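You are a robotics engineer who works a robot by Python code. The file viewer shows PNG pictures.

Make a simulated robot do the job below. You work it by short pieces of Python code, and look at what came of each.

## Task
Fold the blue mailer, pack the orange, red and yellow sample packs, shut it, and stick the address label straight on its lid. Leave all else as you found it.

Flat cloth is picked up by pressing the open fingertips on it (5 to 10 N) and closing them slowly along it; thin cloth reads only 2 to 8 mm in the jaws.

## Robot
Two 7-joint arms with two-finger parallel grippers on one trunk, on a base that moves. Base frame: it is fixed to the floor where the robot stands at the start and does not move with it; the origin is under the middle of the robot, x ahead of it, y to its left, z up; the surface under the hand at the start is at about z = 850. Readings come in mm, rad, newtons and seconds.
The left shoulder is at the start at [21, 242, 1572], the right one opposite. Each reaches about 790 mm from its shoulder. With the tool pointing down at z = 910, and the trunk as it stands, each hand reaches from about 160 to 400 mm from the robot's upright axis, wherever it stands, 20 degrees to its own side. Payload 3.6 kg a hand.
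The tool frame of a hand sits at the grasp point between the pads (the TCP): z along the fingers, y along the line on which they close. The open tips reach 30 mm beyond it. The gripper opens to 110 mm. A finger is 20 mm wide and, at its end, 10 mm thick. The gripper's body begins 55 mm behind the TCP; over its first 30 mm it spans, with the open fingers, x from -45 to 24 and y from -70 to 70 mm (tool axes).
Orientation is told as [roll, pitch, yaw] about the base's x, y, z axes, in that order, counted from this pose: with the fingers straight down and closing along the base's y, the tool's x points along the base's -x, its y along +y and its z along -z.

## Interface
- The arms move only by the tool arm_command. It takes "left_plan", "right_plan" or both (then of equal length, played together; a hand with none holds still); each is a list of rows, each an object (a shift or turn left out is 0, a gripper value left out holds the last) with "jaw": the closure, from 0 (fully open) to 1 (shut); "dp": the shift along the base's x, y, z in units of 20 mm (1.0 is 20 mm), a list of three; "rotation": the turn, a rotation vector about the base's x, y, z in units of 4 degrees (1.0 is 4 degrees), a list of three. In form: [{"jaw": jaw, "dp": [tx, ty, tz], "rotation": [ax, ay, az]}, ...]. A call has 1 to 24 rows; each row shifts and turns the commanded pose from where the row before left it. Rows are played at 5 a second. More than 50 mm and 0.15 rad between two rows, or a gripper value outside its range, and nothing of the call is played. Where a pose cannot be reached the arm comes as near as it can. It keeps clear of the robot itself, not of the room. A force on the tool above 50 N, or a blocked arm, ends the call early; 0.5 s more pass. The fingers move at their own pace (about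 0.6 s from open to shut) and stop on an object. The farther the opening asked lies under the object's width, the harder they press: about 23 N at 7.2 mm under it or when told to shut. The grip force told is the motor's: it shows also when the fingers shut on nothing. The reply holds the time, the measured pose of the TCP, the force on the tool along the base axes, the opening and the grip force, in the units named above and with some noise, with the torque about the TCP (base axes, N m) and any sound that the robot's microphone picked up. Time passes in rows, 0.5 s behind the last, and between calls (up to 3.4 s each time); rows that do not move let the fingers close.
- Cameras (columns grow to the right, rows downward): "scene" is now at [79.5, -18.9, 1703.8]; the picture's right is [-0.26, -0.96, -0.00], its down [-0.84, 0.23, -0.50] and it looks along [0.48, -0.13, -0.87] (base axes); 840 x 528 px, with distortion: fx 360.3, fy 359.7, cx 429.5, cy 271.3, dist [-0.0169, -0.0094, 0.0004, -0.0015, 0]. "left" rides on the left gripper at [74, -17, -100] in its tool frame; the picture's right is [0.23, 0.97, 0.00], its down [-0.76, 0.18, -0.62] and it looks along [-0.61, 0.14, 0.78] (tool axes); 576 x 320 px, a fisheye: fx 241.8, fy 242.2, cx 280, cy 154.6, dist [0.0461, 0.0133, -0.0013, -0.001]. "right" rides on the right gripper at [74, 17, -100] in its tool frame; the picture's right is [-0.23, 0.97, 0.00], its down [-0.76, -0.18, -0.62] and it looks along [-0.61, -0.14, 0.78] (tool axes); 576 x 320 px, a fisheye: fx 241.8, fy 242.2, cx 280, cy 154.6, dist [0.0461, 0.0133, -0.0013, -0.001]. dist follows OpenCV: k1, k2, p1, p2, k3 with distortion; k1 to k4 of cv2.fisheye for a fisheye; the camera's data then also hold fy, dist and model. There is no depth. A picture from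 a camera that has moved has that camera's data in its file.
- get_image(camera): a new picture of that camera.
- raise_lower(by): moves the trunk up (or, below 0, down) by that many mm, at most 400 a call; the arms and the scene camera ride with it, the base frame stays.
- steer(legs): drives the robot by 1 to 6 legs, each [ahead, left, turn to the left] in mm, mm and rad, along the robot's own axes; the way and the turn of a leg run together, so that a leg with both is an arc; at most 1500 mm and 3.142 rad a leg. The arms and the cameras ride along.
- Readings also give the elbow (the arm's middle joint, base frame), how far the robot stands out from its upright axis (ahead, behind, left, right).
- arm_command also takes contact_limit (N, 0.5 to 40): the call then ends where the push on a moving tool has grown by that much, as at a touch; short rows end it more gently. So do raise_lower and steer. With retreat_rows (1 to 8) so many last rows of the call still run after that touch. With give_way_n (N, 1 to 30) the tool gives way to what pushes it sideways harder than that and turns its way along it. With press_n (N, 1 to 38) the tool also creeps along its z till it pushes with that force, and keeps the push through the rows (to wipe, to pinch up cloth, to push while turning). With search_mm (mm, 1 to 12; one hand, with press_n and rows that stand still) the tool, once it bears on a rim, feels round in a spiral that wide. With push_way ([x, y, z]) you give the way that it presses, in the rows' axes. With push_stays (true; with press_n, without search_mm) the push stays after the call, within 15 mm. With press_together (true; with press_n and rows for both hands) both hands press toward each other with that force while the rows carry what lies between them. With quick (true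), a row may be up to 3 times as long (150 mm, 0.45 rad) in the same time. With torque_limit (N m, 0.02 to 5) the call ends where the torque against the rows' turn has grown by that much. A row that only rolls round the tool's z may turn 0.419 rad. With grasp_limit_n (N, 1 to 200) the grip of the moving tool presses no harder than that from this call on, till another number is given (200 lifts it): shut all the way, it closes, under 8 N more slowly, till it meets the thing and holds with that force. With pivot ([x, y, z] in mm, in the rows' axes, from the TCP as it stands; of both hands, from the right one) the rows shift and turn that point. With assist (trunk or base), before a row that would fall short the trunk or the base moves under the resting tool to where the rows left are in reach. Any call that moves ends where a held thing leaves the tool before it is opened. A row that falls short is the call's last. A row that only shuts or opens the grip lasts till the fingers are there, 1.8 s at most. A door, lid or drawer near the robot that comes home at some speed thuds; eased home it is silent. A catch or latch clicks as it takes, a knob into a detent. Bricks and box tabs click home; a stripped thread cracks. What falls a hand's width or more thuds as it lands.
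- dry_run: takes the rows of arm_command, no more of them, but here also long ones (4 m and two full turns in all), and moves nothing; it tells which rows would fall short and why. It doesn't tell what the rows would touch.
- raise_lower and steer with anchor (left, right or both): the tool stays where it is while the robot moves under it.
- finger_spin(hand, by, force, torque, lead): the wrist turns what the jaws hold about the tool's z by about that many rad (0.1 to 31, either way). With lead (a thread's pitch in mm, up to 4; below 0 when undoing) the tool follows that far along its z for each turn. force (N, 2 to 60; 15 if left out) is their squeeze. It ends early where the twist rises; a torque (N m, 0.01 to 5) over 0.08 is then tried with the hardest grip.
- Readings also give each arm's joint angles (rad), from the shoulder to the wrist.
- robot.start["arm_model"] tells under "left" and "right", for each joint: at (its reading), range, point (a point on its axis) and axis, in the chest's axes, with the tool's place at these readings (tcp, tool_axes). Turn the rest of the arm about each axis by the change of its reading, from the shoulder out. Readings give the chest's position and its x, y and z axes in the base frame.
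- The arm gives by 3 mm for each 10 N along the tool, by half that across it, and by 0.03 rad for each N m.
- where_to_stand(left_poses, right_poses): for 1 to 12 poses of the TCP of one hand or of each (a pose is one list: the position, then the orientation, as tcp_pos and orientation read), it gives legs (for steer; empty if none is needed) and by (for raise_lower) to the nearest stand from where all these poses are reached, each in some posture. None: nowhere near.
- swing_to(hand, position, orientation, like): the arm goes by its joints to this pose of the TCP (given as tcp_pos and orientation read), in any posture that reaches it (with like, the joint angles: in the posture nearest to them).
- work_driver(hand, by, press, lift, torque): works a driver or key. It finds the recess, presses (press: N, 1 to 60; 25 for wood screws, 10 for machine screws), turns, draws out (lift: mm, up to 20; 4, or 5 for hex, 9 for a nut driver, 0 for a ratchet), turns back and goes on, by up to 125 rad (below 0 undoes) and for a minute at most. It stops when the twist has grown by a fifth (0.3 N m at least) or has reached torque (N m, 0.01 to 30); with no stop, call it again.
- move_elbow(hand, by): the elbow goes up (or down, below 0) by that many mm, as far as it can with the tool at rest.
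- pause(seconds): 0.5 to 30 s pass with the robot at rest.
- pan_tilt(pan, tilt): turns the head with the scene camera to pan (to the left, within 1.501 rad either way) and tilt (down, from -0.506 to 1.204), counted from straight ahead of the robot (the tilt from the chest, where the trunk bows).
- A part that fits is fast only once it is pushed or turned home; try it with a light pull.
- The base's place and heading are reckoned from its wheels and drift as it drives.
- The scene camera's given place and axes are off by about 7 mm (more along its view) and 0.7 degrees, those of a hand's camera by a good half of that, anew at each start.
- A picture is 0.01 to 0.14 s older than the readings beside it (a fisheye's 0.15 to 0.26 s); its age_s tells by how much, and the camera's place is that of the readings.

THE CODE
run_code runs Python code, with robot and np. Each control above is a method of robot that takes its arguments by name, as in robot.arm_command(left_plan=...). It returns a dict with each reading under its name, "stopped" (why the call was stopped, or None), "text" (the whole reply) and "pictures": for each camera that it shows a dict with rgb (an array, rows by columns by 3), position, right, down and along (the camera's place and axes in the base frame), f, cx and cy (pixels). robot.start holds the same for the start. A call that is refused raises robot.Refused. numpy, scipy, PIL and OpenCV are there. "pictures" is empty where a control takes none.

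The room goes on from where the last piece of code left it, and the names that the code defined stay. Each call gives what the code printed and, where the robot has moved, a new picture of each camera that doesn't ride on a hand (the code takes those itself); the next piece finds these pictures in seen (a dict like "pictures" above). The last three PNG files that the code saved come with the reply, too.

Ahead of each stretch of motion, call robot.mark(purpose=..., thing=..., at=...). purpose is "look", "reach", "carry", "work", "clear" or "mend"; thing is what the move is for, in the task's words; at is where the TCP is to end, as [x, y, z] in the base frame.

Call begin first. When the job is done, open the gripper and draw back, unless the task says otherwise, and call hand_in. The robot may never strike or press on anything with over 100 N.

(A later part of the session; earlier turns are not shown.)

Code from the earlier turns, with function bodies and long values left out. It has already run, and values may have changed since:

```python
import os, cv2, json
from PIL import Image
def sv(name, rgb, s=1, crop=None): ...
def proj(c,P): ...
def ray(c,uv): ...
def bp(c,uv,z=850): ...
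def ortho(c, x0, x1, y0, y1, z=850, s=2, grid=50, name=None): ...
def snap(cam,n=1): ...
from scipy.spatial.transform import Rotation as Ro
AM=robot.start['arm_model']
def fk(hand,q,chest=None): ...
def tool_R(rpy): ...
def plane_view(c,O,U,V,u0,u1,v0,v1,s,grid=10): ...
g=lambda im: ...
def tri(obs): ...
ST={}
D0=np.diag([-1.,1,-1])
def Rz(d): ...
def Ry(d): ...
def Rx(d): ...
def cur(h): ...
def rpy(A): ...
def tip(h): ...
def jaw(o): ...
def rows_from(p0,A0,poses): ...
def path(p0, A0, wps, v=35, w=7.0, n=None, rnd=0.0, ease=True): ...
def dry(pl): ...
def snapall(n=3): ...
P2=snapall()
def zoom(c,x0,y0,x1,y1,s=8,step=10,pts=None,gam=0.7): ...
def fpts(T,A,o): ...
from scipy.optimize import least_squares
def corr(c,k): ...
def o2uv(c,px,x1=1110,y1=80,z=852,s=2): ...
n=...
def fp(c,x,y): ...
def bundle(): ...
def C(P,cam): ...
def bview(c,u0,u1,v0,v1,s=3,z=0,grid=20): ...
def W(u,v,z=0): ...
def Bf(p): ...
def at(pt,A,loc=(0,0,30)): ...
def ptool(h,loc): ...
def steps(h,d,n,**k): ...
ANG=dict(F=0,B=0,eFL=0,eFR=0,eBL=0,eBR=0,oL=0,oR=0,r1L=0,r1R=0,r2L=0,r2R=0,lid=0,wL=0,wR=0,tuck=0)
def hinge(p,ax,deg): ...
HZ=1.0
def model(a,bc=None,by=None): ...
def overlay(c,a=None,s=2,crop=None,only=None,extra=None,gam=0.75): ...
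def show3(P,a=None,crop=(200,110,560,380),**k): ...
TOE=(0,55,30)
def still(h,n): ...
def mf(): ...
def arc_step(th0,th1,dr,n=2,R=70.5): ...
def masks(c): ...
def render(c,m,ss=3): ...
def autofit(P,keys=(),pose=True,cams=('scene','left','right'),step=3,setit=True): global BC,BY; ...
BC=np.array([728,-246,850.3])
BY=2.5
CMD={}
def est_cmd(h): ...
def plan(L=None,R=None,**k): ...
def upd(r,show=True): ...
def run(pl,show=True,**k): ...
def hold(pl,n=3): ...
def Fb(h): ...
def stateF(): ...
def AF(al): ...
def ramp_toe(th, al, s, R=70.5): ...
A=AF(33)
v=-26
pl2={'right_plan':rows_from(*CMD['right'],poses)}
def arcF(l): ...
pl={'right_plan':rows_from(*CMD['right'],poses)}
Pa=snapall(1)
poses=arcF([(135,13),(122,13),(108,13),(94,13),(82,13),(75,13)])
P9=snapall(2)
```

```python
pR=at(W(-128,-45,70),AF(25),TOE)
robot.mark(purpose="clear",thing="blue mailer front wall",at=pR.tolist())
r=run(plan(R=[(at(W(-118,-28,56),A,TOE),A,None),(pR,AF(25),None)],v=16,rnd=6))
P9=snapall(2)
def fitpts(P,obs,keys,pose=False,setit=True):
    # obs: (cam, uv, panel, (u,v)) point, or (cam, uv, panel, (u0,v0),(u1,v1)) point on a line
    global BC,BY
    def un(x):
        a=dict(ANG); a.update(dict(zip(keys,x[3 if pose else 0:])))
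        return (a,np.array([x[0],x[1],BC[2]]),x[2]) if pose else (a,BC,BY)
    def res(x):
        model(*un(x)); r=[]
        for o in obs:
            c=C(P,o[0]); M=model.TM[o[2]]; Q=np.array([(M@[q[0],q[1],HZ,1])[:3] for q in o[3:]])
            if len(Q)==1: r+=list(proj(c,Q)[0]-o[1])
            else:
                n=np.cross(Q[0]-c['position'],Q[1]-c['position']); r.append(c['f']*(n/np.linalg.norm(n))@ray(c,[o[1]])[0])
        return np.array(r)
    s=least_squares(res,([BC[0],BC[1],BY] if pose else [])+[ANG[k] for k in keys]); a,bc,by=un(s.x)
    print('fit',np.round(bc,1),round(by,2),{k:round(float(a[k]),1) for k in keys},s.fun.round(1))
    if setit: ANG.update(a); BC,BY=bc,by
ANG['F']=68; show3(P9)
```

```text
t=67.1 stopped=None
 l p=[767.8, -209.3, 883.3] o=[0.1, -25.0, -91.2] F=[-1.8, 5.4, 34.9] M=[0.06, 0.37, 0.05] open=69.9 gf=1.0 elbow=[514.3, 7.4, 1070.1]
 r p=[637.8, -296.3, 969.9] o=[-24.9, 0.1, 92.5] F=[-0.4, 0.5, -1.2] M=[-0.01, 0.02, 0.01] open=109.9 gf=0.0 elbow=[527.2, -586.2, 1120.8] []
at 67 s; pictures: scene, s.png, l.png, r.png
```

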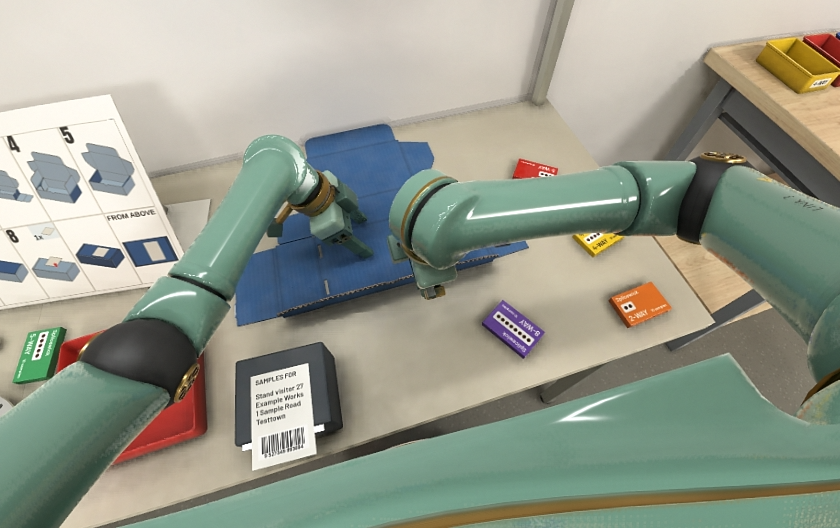

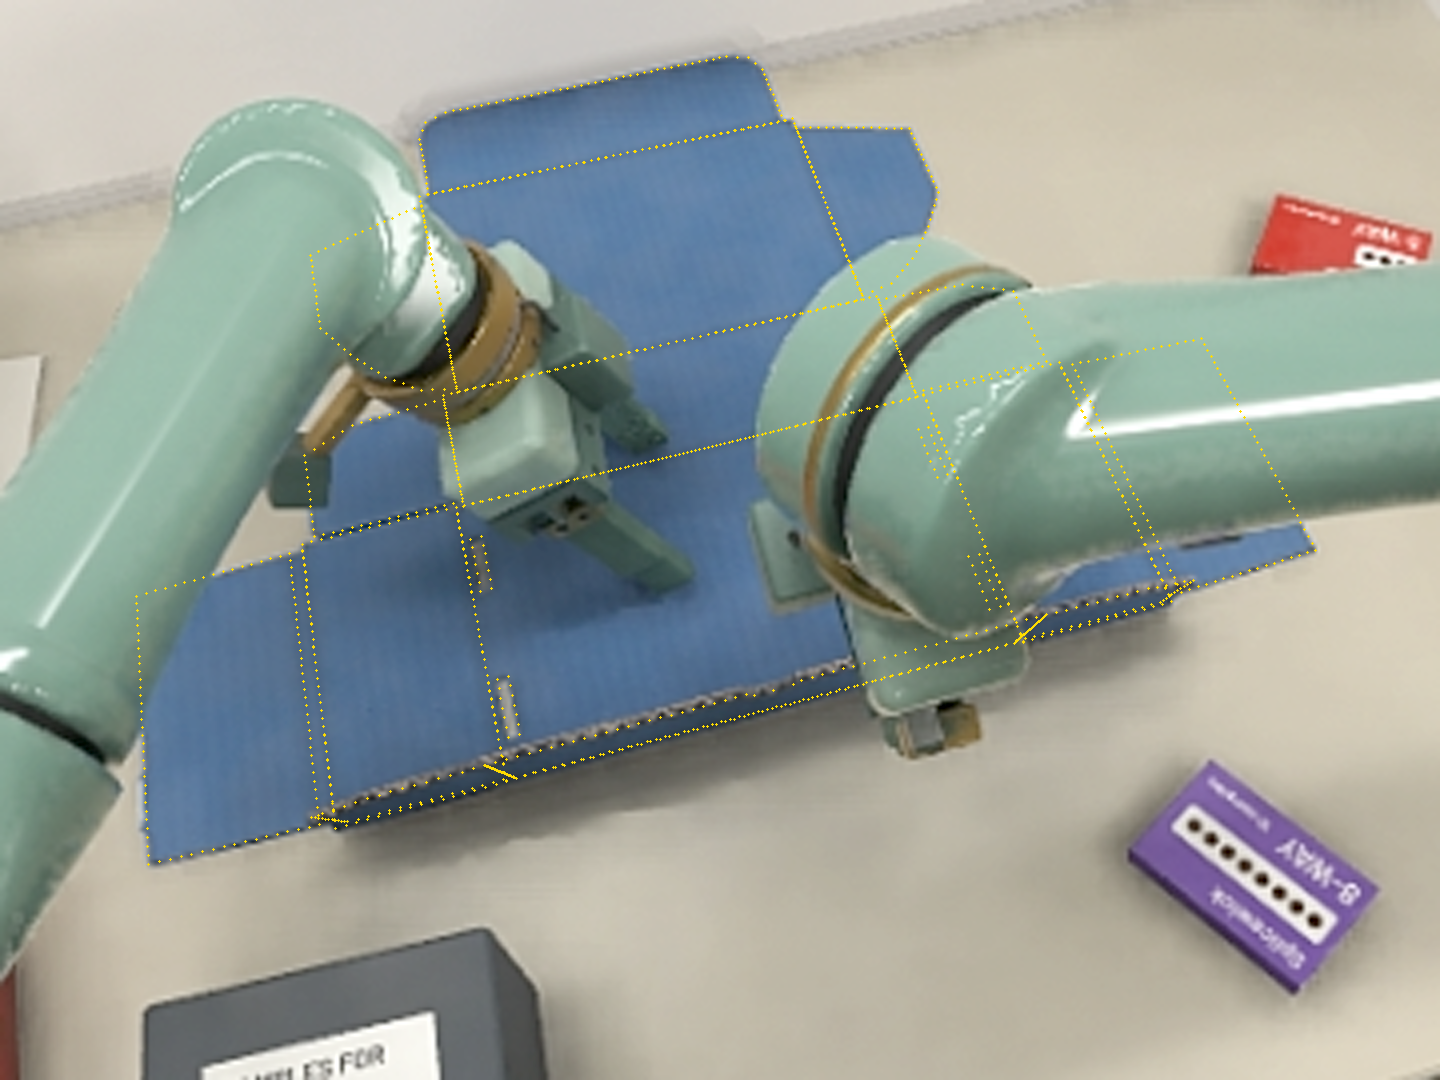

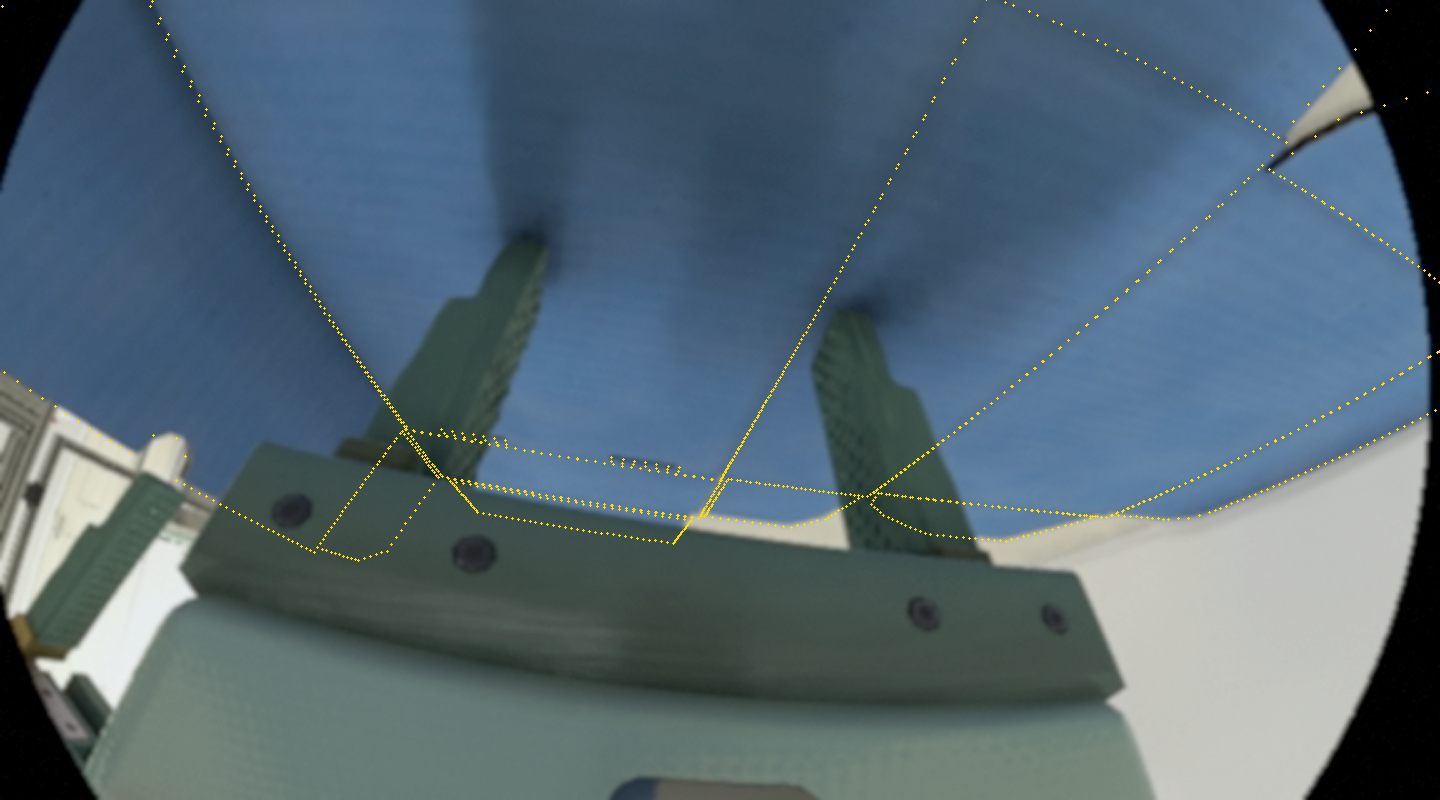

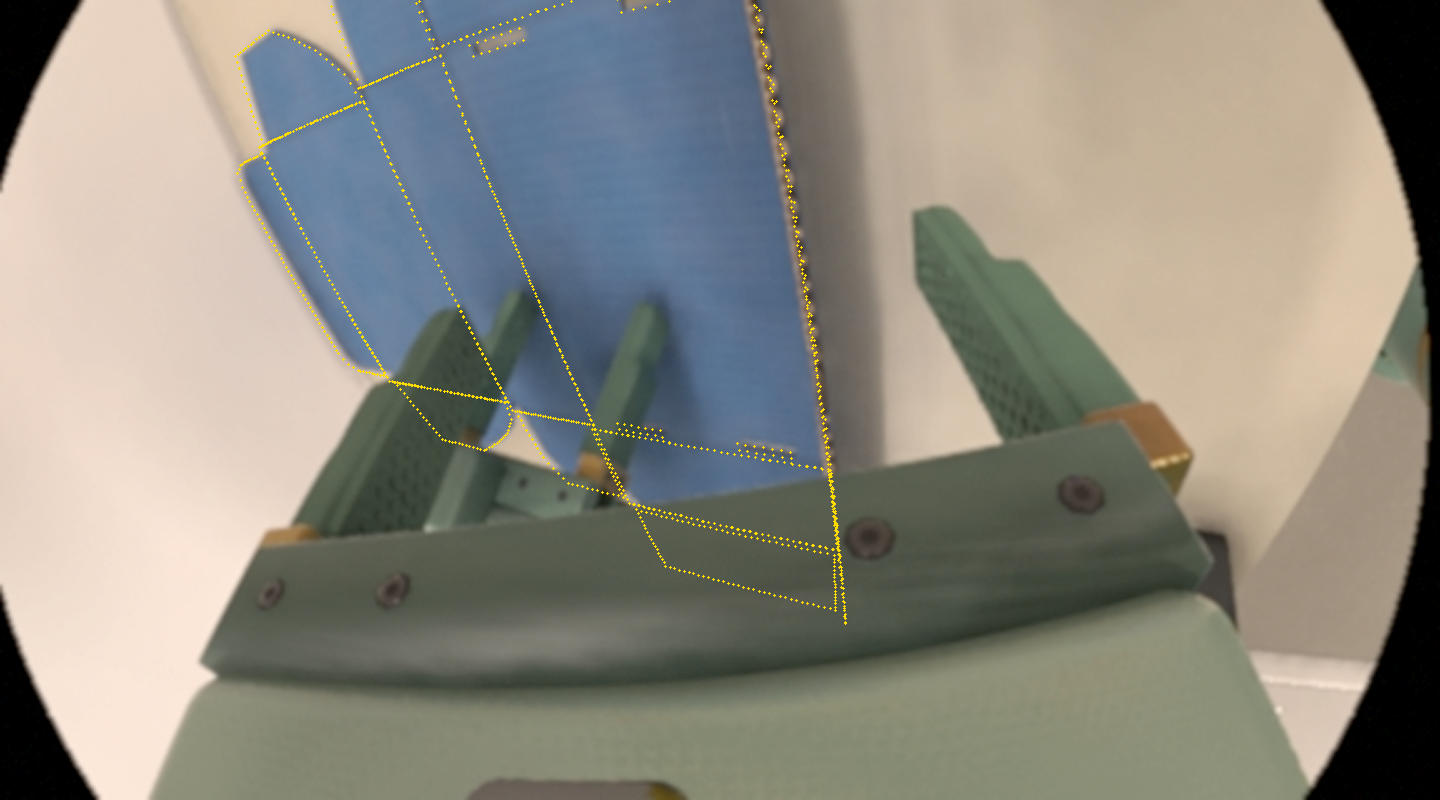

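```python
a=dict(ANG); a['F']=139; show3(Pa,a)
Image.fromarray(np.vstack([zoom(P9['right'],270,0,370,100,8),zoom(snap('right',2),270,0,370,100,8)])).save('s.png')
```

```text
at 67 s; pictures: l.png, r.png, s.png
```

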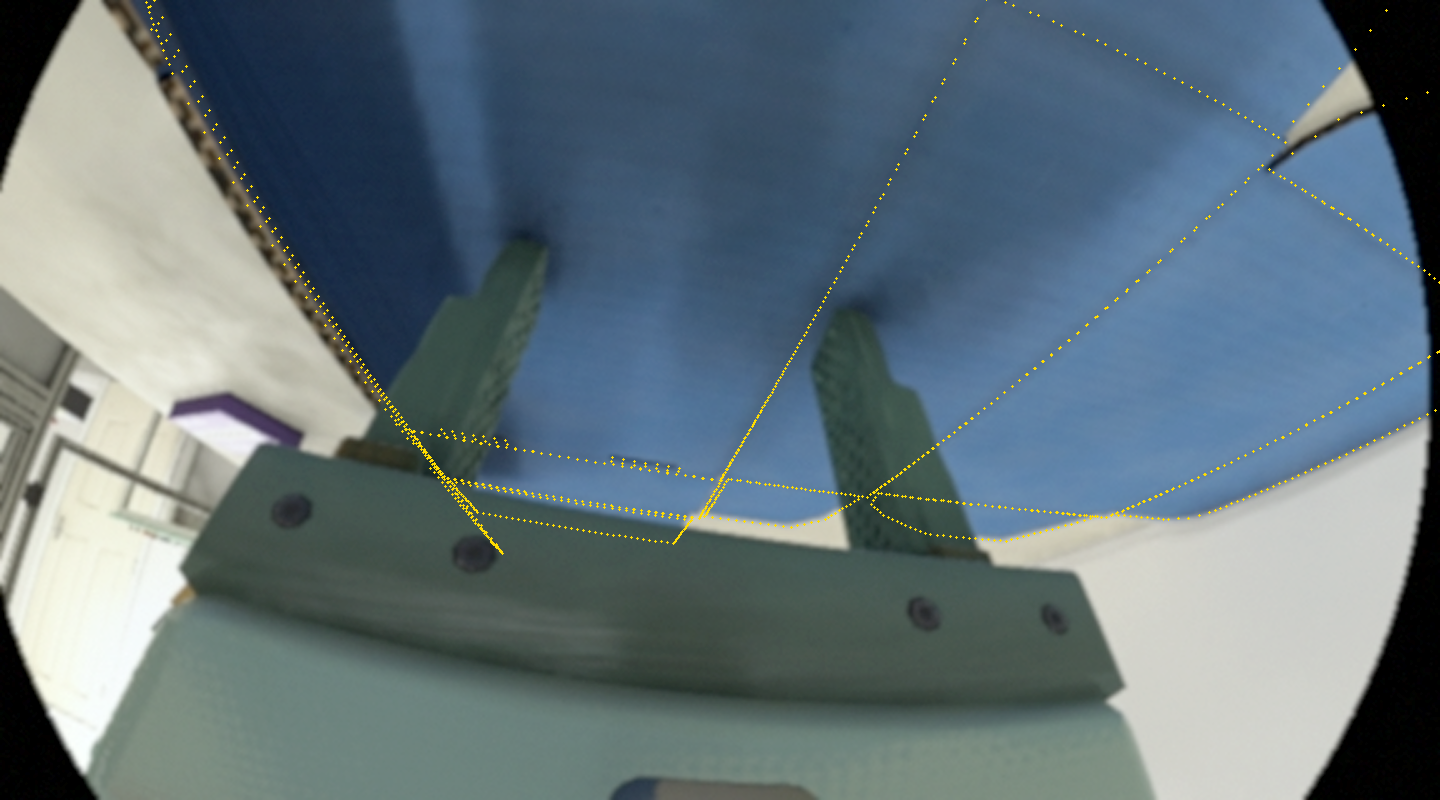

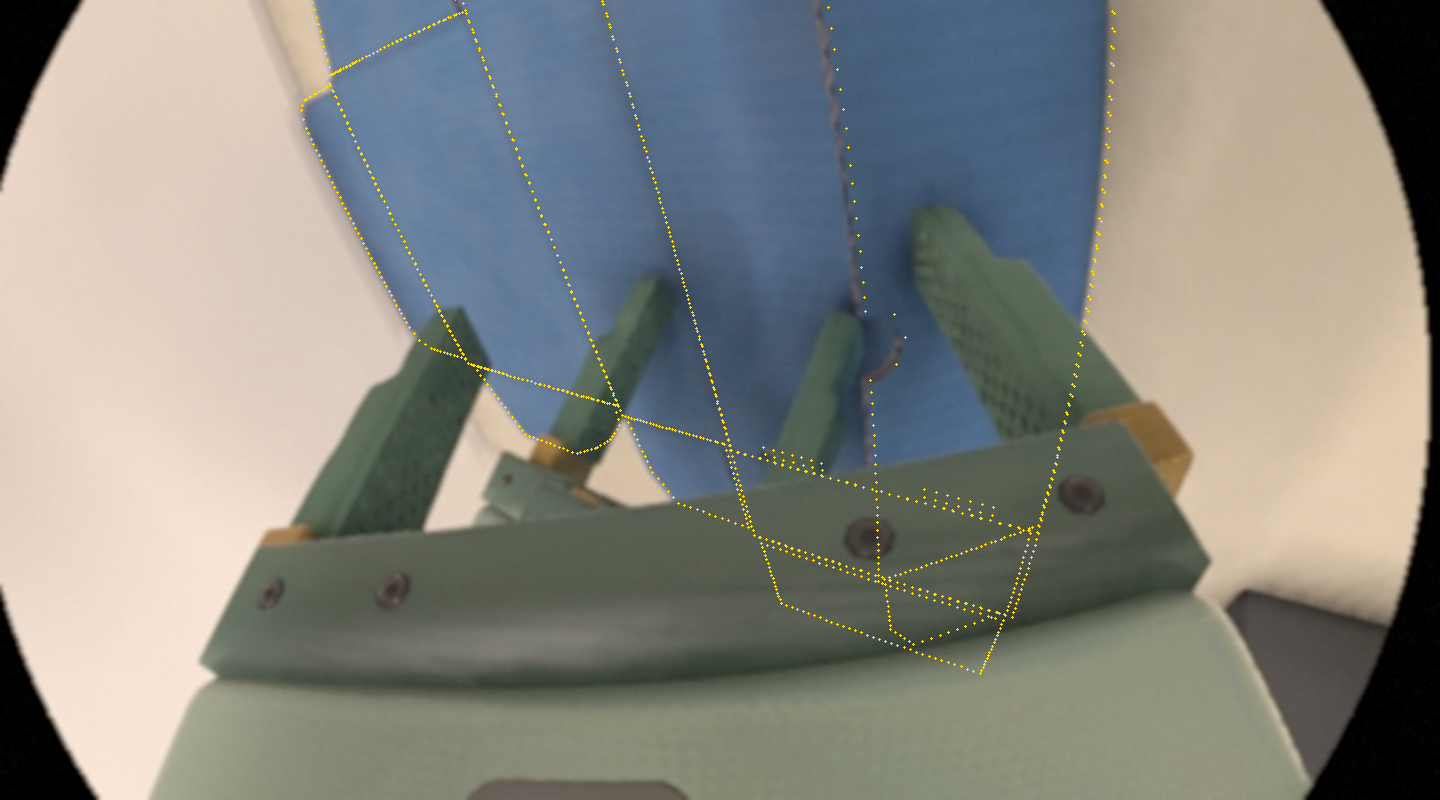

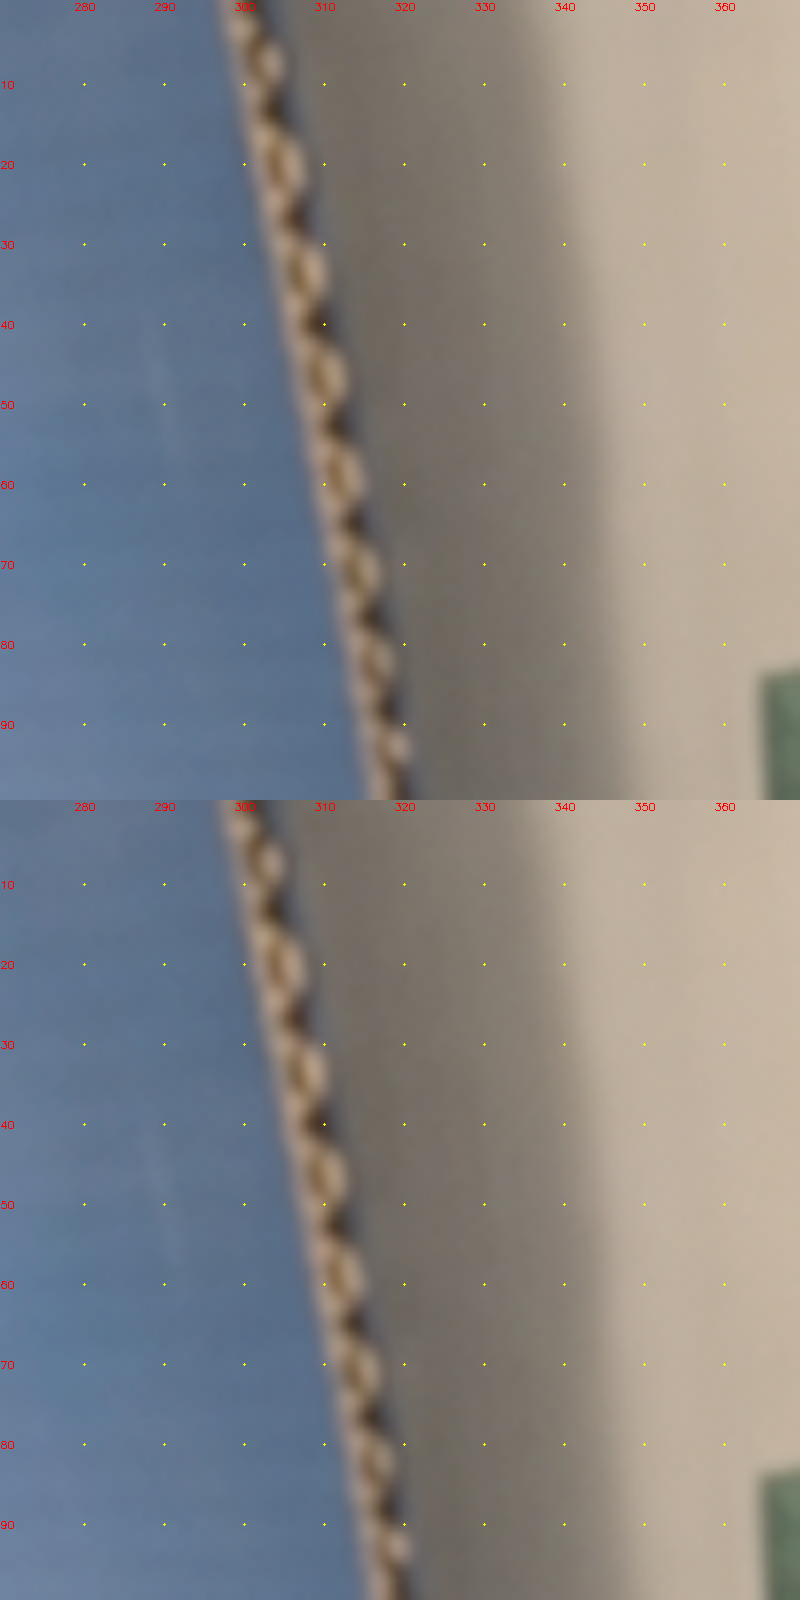

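```python
ANG['F']=70
cs=C(P2,'scene')
ortho(cs,380,1000,-760,-380,z=868,s=2.2,grid=20,name='a.png')
ortho(cs,380,620,-200,40,z=931,s=4,grid=20,name='b.png')
ortho(cs,400,1100,-60,420,z=850,s=1.6,grid=50,name='c.png')
```

```text
at 67 s; pictures: a.png, b.png, c.png
```

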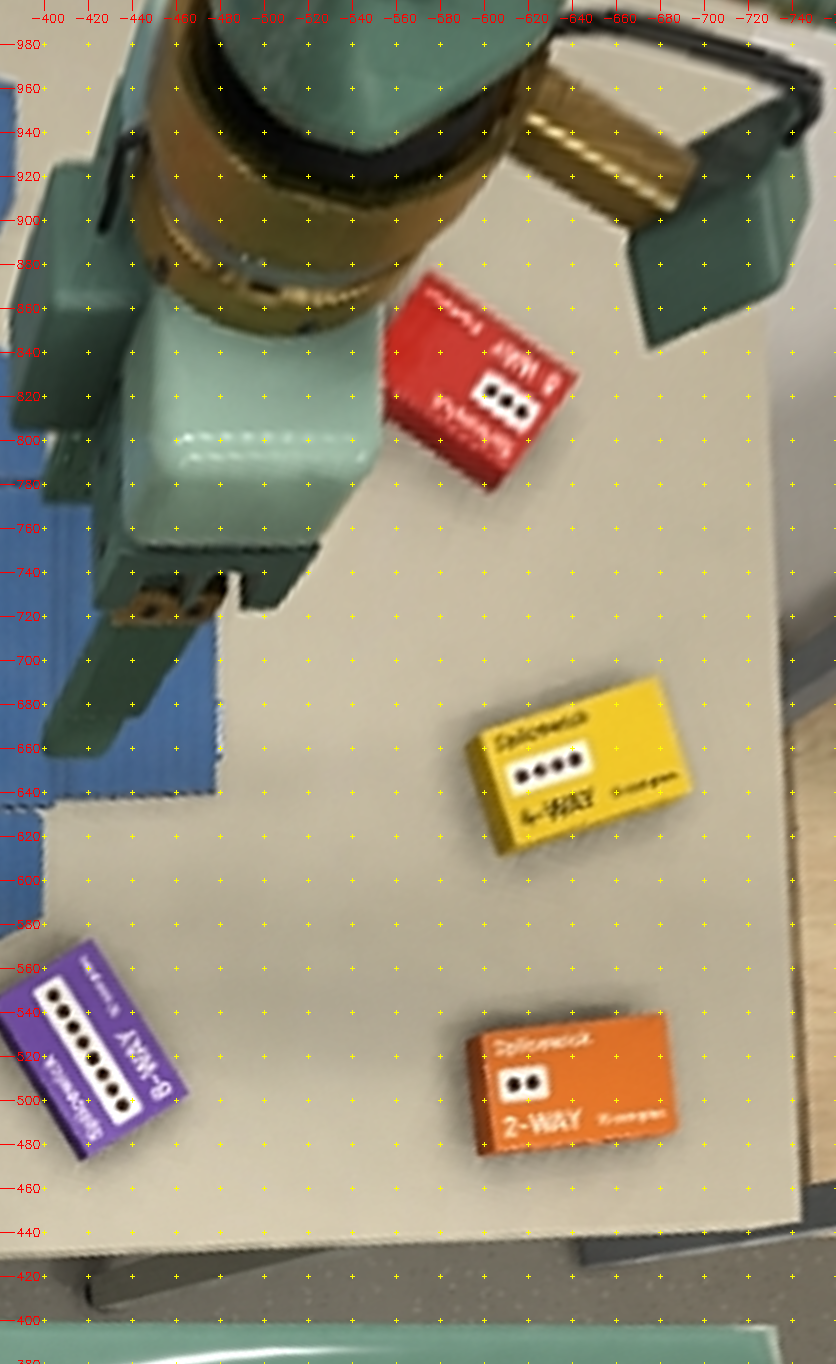

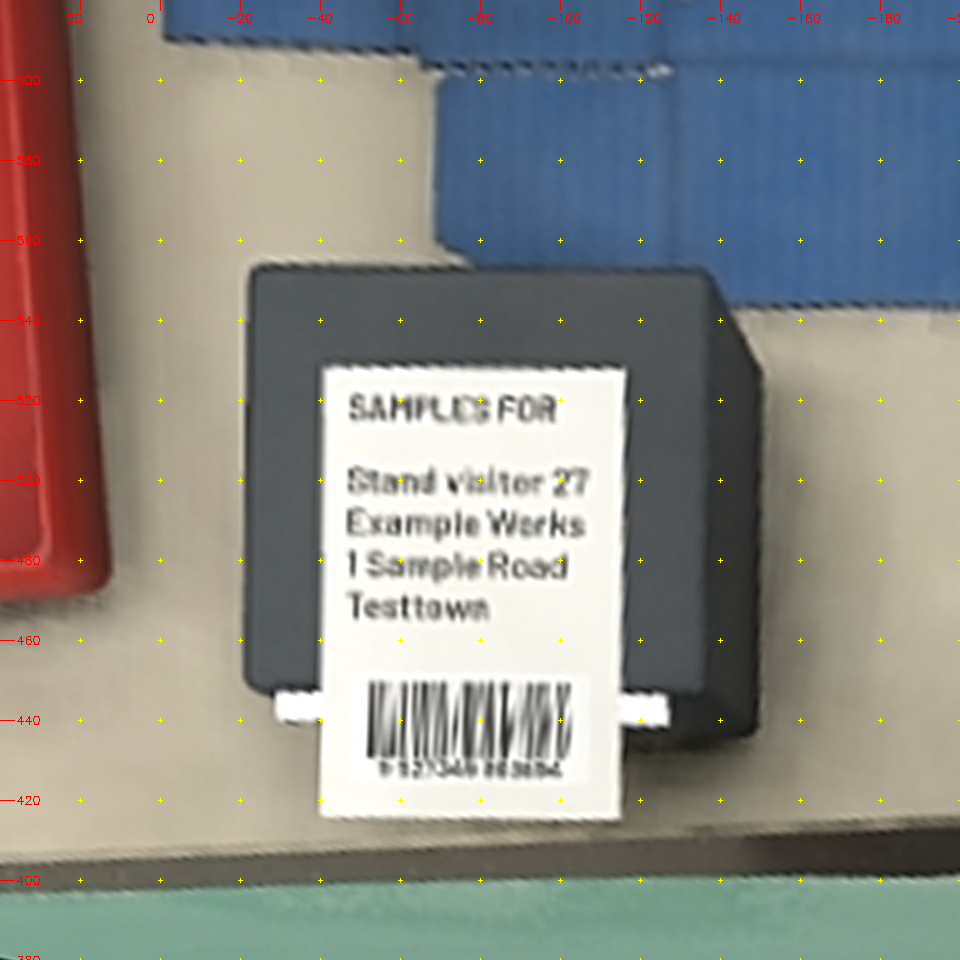

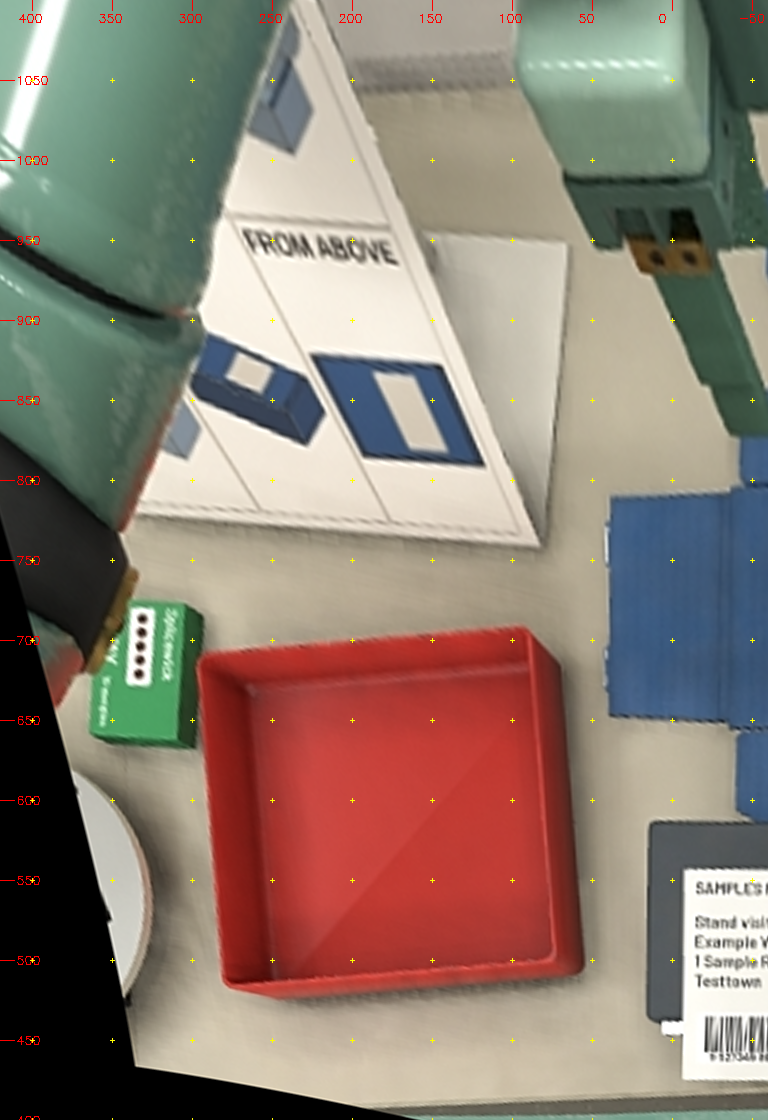

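```python
from matplotlib.path import Path as MPath
FLAT={k:v.copy() for k,v in model({k:0 for k in ANG},np.zeros(3),0).items()}
PP={}
for n,P in FLAT.items():
    if n[0]=='s': continue
    q=P[:,:2]; g1,g2=np.meshgrid(np.arange(q[:,0].min(),q[:,0].max(),5),np.arange(q[:,1].min(),q[:,1].max(),5)); G=np.c_[g1.ravel(),g2.ravel()]
    G=G[MPath(q).contains_points(G)]; E=np.vstack([np.linspace(q[i],q[(i+1)%len(q)],max(2,int(np.linalg.norm(q[i]-q[(i+1)%len(q)])/2))) for i in range(len(q))])
    G=np.vstack([G,E]); PP[n]=np.c_[G,np.full(len(G),HZ),np.ones(len(G))]
def cloud(a,bc=None,by=None,M=None):
    model(a,bc,by); return {n:(PP[n]@((np.eye(4) if M is None else M)@model.TM[n]).T)[:,:3] for n in PP}
def boxpts(c,sz,yaw,st=6):
    g=[np.linspace(-s/2,s/2,max(2,int(s/st))) for s in sz]; P=np.stack(np.meshgrid(*g),-1).reshape(-1,3)
    P=P[(np.abs(np.abs(P)-np.array(sz)/2)<1e-6).any(1)]; return P@Rz(yaw).T+c
OBST={'disp':boxpts([500,-78.5,890.5],[106,115,81],0),'label':boxpts([471,-78,931],[113,76,1],0),'purple':boxpts([523,-421,859],[84,54,18],32),
'yellow':boxpts([653,-646,859],[54,84,18],17),'orange':boxpts([509,-643,859],[54,84,18],6),'red':boxpts([830,-594,859],[54,84,18],-36),'tray':boxpts([585,163,871],[200,200,42],4,10),
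'card':np.array([[758+0.08*s+0.36*t,82+s-0.03*t,850+0.93*t] for s in range(0,300,10) for t in range(0,290,10)]+[[x,75-(x-758)*0.06,852] for x in range(758,950,8)])}
def sdbox(Q,lo,hi):
    c=(np.array(lo)+hi)/2; d=np.abs(Q-c)-(np.array(hi)-lo)/2; return np.linalg.norm(np.maximum(d,0),axis=1)+np.minimum(d.max(1),0)
def gparts(h,o):
    cy=17 if h=='right' else -17; w=o/2
    B={'f+':([-10,w,0],[10,w+10,30]),'f-':([-10,-w-10,0],[10,-w,30]),'t+':([-10,w,-55],[10,w+16,0]),'t-':([-10,-w-16,-55],[10,-w,0]),
       'body':([-24,-max(64,w+17),-110],[24,max(64,w+17),-55]),'sidebox':([-45,-28,-125],[-24,28,-55])}
    S={'cam':([82,cy,-110],26),'camarm':([55,cy/2,-128],18),'neck':([0,0,-135],44),'wrist':([0,0,-190],60)}
    return B,S
def gpts(h,p,A,o):
    B,S=gparts(h,o); out=[boxpts((np.array(a)+b)/2,np.array(b)-a,0,10) for a,b in B.values()]
    d=Ro.random(60,random_state=1).apply([1,0,0]); out+=[np.array(c)+r*d for c,r in S.values()]
    return np.vstack(out)@A.T+p
def clear(h,p,A,o,cl,other=None,thr=10,skip=()):
    B,S=gparts(h,o); res=[]; items=dict(OBST); items.update(cl)
    if other is not None: items['hand']=gpts(*other)
    for n,P in items.items():
        Q=(P-p)@A; Q=Q[np.linalg.norm(Q+[0,0,100],axis=1)<190]
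        if not len(Q): continue
        d={k:sdbox(Q,*b).min() for k,b in B.items()}; d.update({k:np.linalg.norm(Q-c,axis=1).min()-r for k,(c,r) in S.items()})
        res+=['%s/%s %.0f'%(k,n,v) for k,v in d.items() if v<thr and (k,n) not in skip]
    for k,(a,b) in B.items():
        z=min((p+A@np.array([x,y,zz]))[2] for x in(a[0],b[0]) for y in(a[1],b[1]) for zz in(a[2],b[2]))-850
        if z<thr: res.append('%s/table %.0f'%(k,z))
    for k,(c,r) in S.items():
        z=(p+A@np.array(c))[2]-r-850
        if z<thr: res.append('%s/table %.0f'%(k,z))
    return res
def chk(h,poses,cl=None,o=0,other=None,**k):
    cl=cl if cl is not None else cloud(ANG)
    for i,(p,A,oo) in enumerate(poses):
        o=o if oo is None else oo; c=clear(h,p,A,o,cl,other[i] if isinstance(other,list) else other,**k)
        if c: print(' ',h,i,c)
def reach(h,p,A):
    cp=np.array(ST['chest position']); cR=np.array(ST['chest axes']).T
    return np.linalg.norm(p-190*A[:,2]-(cp+cR@np.array(AM[h]['point'][1])))
# left: to the front wall
Apin=Rz(BY)@Ry(-20)@Rz(-90)@D0
def wallpt(r,v,b=70): return W(-74-r*np.cos(np.radians(b))-0.5,v,2+r*np.sin(np.radians(b)))
p0,A0=CMD['left']; pm,Am=cur('left')
LW=[(pm+[0,0,14],Am,70),(at(W(-20,36,88),Rz(BY)@Rx(-12)@Ry(-8)@Rz(-90)@D0),Rz(BY)@Rx(-12)@Ry(-8)@Rz(-90)@D0,40),(at(wallpt(92,32),Apin),Apin,40),(at(wallpt(36,32),Apin),Apin,30)]
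def Arod(az,al): return Rz(az)@Ry(-al)@Rz(90)@D0
Ar=Arod(55,50); print(Ar.round(2))
RW=[(CMD['right'][0]+[20,-50,25],AF(25),0),(at([790,-450,925],Ar),Ar,0),(at([865,-440,880],Ar),Ar,0)]
pl=plan(L=LW,R=RW,v=25,rnd=15); dry(pl); n=len(pl['left_plan'])
lp=path(*CMD['left'],LW,v=25,rnd=15,n=n); rp=path(*CMD['right'],RW,v=25,rnd=15,n=n)
chk('left',lp,o=70,other=[('right',p,A,110 if i<2 else 0) for i,(p,A,o) in enumerate(rp)]); chk('right',rp,o=110); print(reach('right',at([911,-380,860],Ar),Ar))
```

```text
Traceback (most recent call last):
  File "code37", line 2, in <module>
    from matplotlib.path import Path as MPath
ModuleNotFoundError: No module named 'matplotlib'
at 67 s; pictures: none, as the robot has not moved
```

```python
FLAT={k:v.copy() for k,v in model({k:0 for k in ANG},np.zeros(3),0).items()}
PP={}
for n,P in FLAT.items():
    if n[0]=='s': continue
    q=P[:,:2]; g1,g2=np.meshgrid(np.arange(q[:,0].min(),q[:,0].max(),5),np.arange(q[:,1].min(),q[:,1].max(),5)); G=np.c_[g1.ravel(),g2.ravel()]
    G=G[[cv2.pointPolygonTest(q.astype(np.float32),(float(a),float(b)),False)>=0 for a,b in G]]; E=np.vstack([np.linspace(q[i],q[(i+1)%len(q)],max(2,int(np.linalg.norm(q[i]-q[(i+1)%len(q)])/2))) for i in range(len(q))])
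    G=np.vstack([G,E]); PP[n]=np.c_[G,np.full(len(G),HZ),np.ones(len(G))]
def cloud(a,bc=None,by=None,M=None):
    model(a,bc,by); return {n:(PP[n]@((np.eye(4) if M is None else M)@model.TM[n]).T)[:,:3] for n in PP}
def boxpts(c,sz,yaw,st=6):
    g=[np.linspace(-s/2,s/2,max(2,int(s/st))) for s in sz]; P=np.stack(np.meshgrid(*g),-1).reshape(-1,3)
    P=P[(np.abs(np.abs(P)-np.array(sz)/2)<1e-6).any(1)]; return P@Rz(yaw).T+c
OBST={'disp':boxpts([500,-78.5,890.5],[106,115,81],0),'label':boxpts([471,-78,931],[113,76,1],0),'purple':boxpts([523,-421,859],[84,54,18],32),
'yellow':boxpts([653,-646,859],[54,84,18],17),'orange':boxpts([509,-643,859],[54,84,18],6),'red':boxpts([830,-594,859],[54,84,18],-36),'tray':boxpts([585,163,871],[200,200,42],4,10),
'card':np.array([[758+0.08*s+0.36*t,82+s-0.03*t,850+0.93*t] for s in range(0,300,10) for t in range(0,290,10)]+[[x,75-(x-758)*0.06,852] for x in range(758,950,8)])}
def sdbox(Q,lo,hi):
    c=(np.array(lo)+hi)/2; d=np.abs(Q-c)-(np.array(hi)-lo)/2; return np.linalg.norm(np.maximum(d,0),axis=1)+np.minimum(d.max(1),0)
def gparts(h,o):
    cy=17 if h=='right' else -17; w=o/2
    B={'f+':([-10,w,0],[10,w+10,30]),'f-':([-10,-w-10,0],[10,-w,30]),'t+':([-10,w,-55],[10,w+16,0]),'t-':([-10,-w-16,-55],[10,-w,0]),
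       'body':([-24,-max(64,w+17),-110],[24,max(64,w+17),-55]),'sidebox':([-45,-28,-125],[-24,28,-55])}
    S={'cam':([82,cy,-110],26),'camarm':([55,cy/2,-128],18),'neck':([0,0,-135],44),'wrist':([0,0,-190],60)}
    return B,S
def gpts(h,p,A,o):
    B,S=gparts(h,o); out=[boxpts((np.array(a)+b)/2,np.array(b)-a,0,10) for a,b in B.values()]
    d=Ro.random(60,random_state=1).apply([1,0,0]); out+=[np.array(c)+r*d for c,r in S.values()]
    return np.vstack(out)@A.T+p
def clear(h,p,A,o,cl,other=None,thr=10,skip=()):
    B,S=gparts(h,o); res=[]; items=dict(OBST); items.update(cl)
    if other is not None: items['hand']=gpts(*other)
    for n,P in items.items():
        Q=(P-p)@A; Q=Q[np.linalg.norm(Q+[0,0,100],axis=1)<190]
        if not len(Q): continue
        d={k:sdbox(Q,*b).min() for k,b in B.items()}; d.update({k:np.linalg.norm(Q-c,axis=1).min()-r for k,(c,r) in S.items()})
        res+=['%s/%s %.0f'%(k,n,v) for k,v in d.items() if v<thr and (k,n) not in skip]
    for k,(a,b) in B.items():
        z=min((p+A@np.array([x,y,zz]))[2] for x in(a[0],b[0]) for y in(a[1],b[1]) for zz in(a[2],b[2]))-850
        if z<thr: res.append('%s/table %.0f'%(k,z))
    for k,(c,r) in S.items():
        z=(p+A@np.array(c))[2]-r-850
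        if z<thr: res.append('%s/table %.0f'%(k,z))
    return res
def chk(h,poses,cl=None,o=0,other=None,**k):
    cl=cl if cl is not None else cloud(ANG)
    for i,(p,A,oo) in enumerate(poses):
        o=o if oo is None else oo; c=clear(h,p,A,o,cl[i] if isinstance(cl,list) else cl,other[i] if isinstance(other,list) else other,**k)
        if c: print(' ',h,i,c)
def reach(h,p,A):
    cp=np.array(ST['chest position']); cR=np.array(ST['chest axes']).T
    return np.linalg.norm(p-190*A[:,2]-(cp+cR@np.array(AM[h]['point'][1])))
Apin=Rz(BY)@Ry(-20)@Rz(-90)@D0
def wallpt(r,v,b=70): return W(-74-r*np.cos(np.radians(b))-0.5,v,2+r*np.sin(np.radians(b)))
p0,A0=CMD['left']; pm,Am=cur('left')
Amid=Rz(BY)@Rx(-12)@Ry(-8)@Rz(-90)@D0
LW=[(pm+[0,0,14],Am,70),(at(W(-20,36,88),Amid),Amid,40),(at(wallpt(92,32),Apin),Apin,40),(at(wallpt(36,32),Apin),Apin,30)]
def Arod(az,al): return Rz(az)@Ry(-al)@Rz(90)@D0
Ar=Arod(55,50); print(Ar.round(2))
RW=[(CMD['right'][0]+[20,-50,25],AF(25),0),(at([790,-450,925],Ar),Ar,0),(at([865,-440,880],Ar),Ar,0)]
pl=plan(L=LW,R=RW,v=25,rnd=15); dry(pl); n=len(pl['left_plan'])
lp=path(*CMD['left'],LW,v=25,rnd=15,n=n); rp=path(*CMD['right'],RW,v=25,rnd=15,n=n)
chk('left',lp,o=70,other=[('right',p,A,110 if i<2 else 0) for i,(p,A,o) in enumerate(rp)]); chk('right',rp,o=110); print(reach('right',at([911,-380,860],Ar),Ar))
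```

```text
[[ 0.82 -0.37  0.44]
 [-0.57 -0.53  0.63]
 [-0.   -0.77 -0.64]]
17 rows: every row is in reach
  left 0 ['f+/base 4', 'f-/base 1', 'f+/B 0', 'f+/table 2', 'f-/table 1']
601.9967068293527
at 67 s; pictures: scene
```

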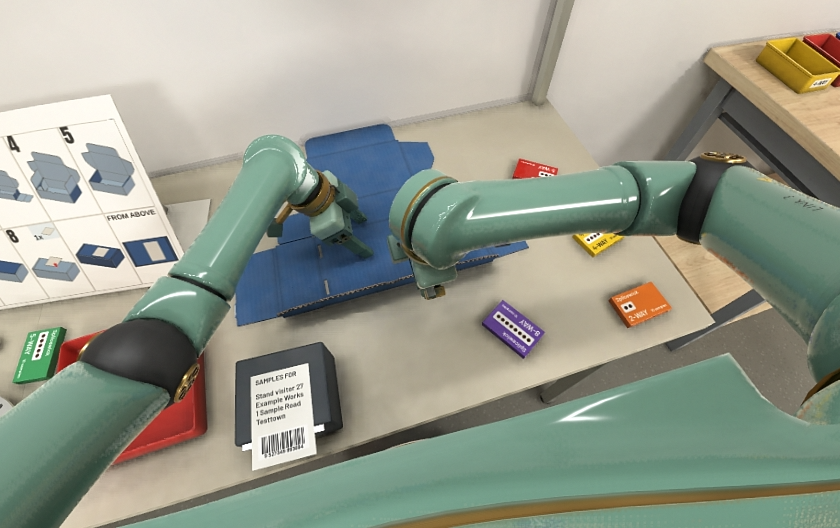

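```python
Ar=Arod(48,50)
LW=[(pm+[0,0,28],Am,70),(at(W(-20,36,92),Amid),Amid,40),(at(wallpt(95,32),Apin),Apin,40),(at(wallpt(36,32),Apin),Apin,30)]
RW=[(CMD['right'][0]+[20,-50,25],AF(25),0),(at([780,-450,925],Ar),Ar,0),(at([858,-448,885],Ar),Ar,0)]
pl=plan(L=LW,R=RW,v=25,rnd=12); dry(pl)
robot.mark(purpose="reach",thing="blue mailer front wall",at=LW[-1][0].tolist())
r=run(pl)
P10=snapall(2); show3(P10)
```

```text
16 rows: every row is in reach
t=71.4 stopped=None
 l p=[625.0, -216.1, 908.6] o=[19.4, 0.1, -87.4] F=[0.4, 0.3, 0.0] M=[0.01, -0.04, 0.01] open=30.5 gf=0.0 elbow=[464.0, 47.2, 1025.3]
 r p=[843.4, -465.3, 904.3] o=[-49.9, 0.0, 137.9] F=[0.3, 0.4, -0.8] M=[-0.01, -0.01, 0.01] open=0.1 gf=15.9 elbow=[490.1, -652.6, 1138.8] []
at 71 s; pictures: scene, s.png, l.png, r.png
```

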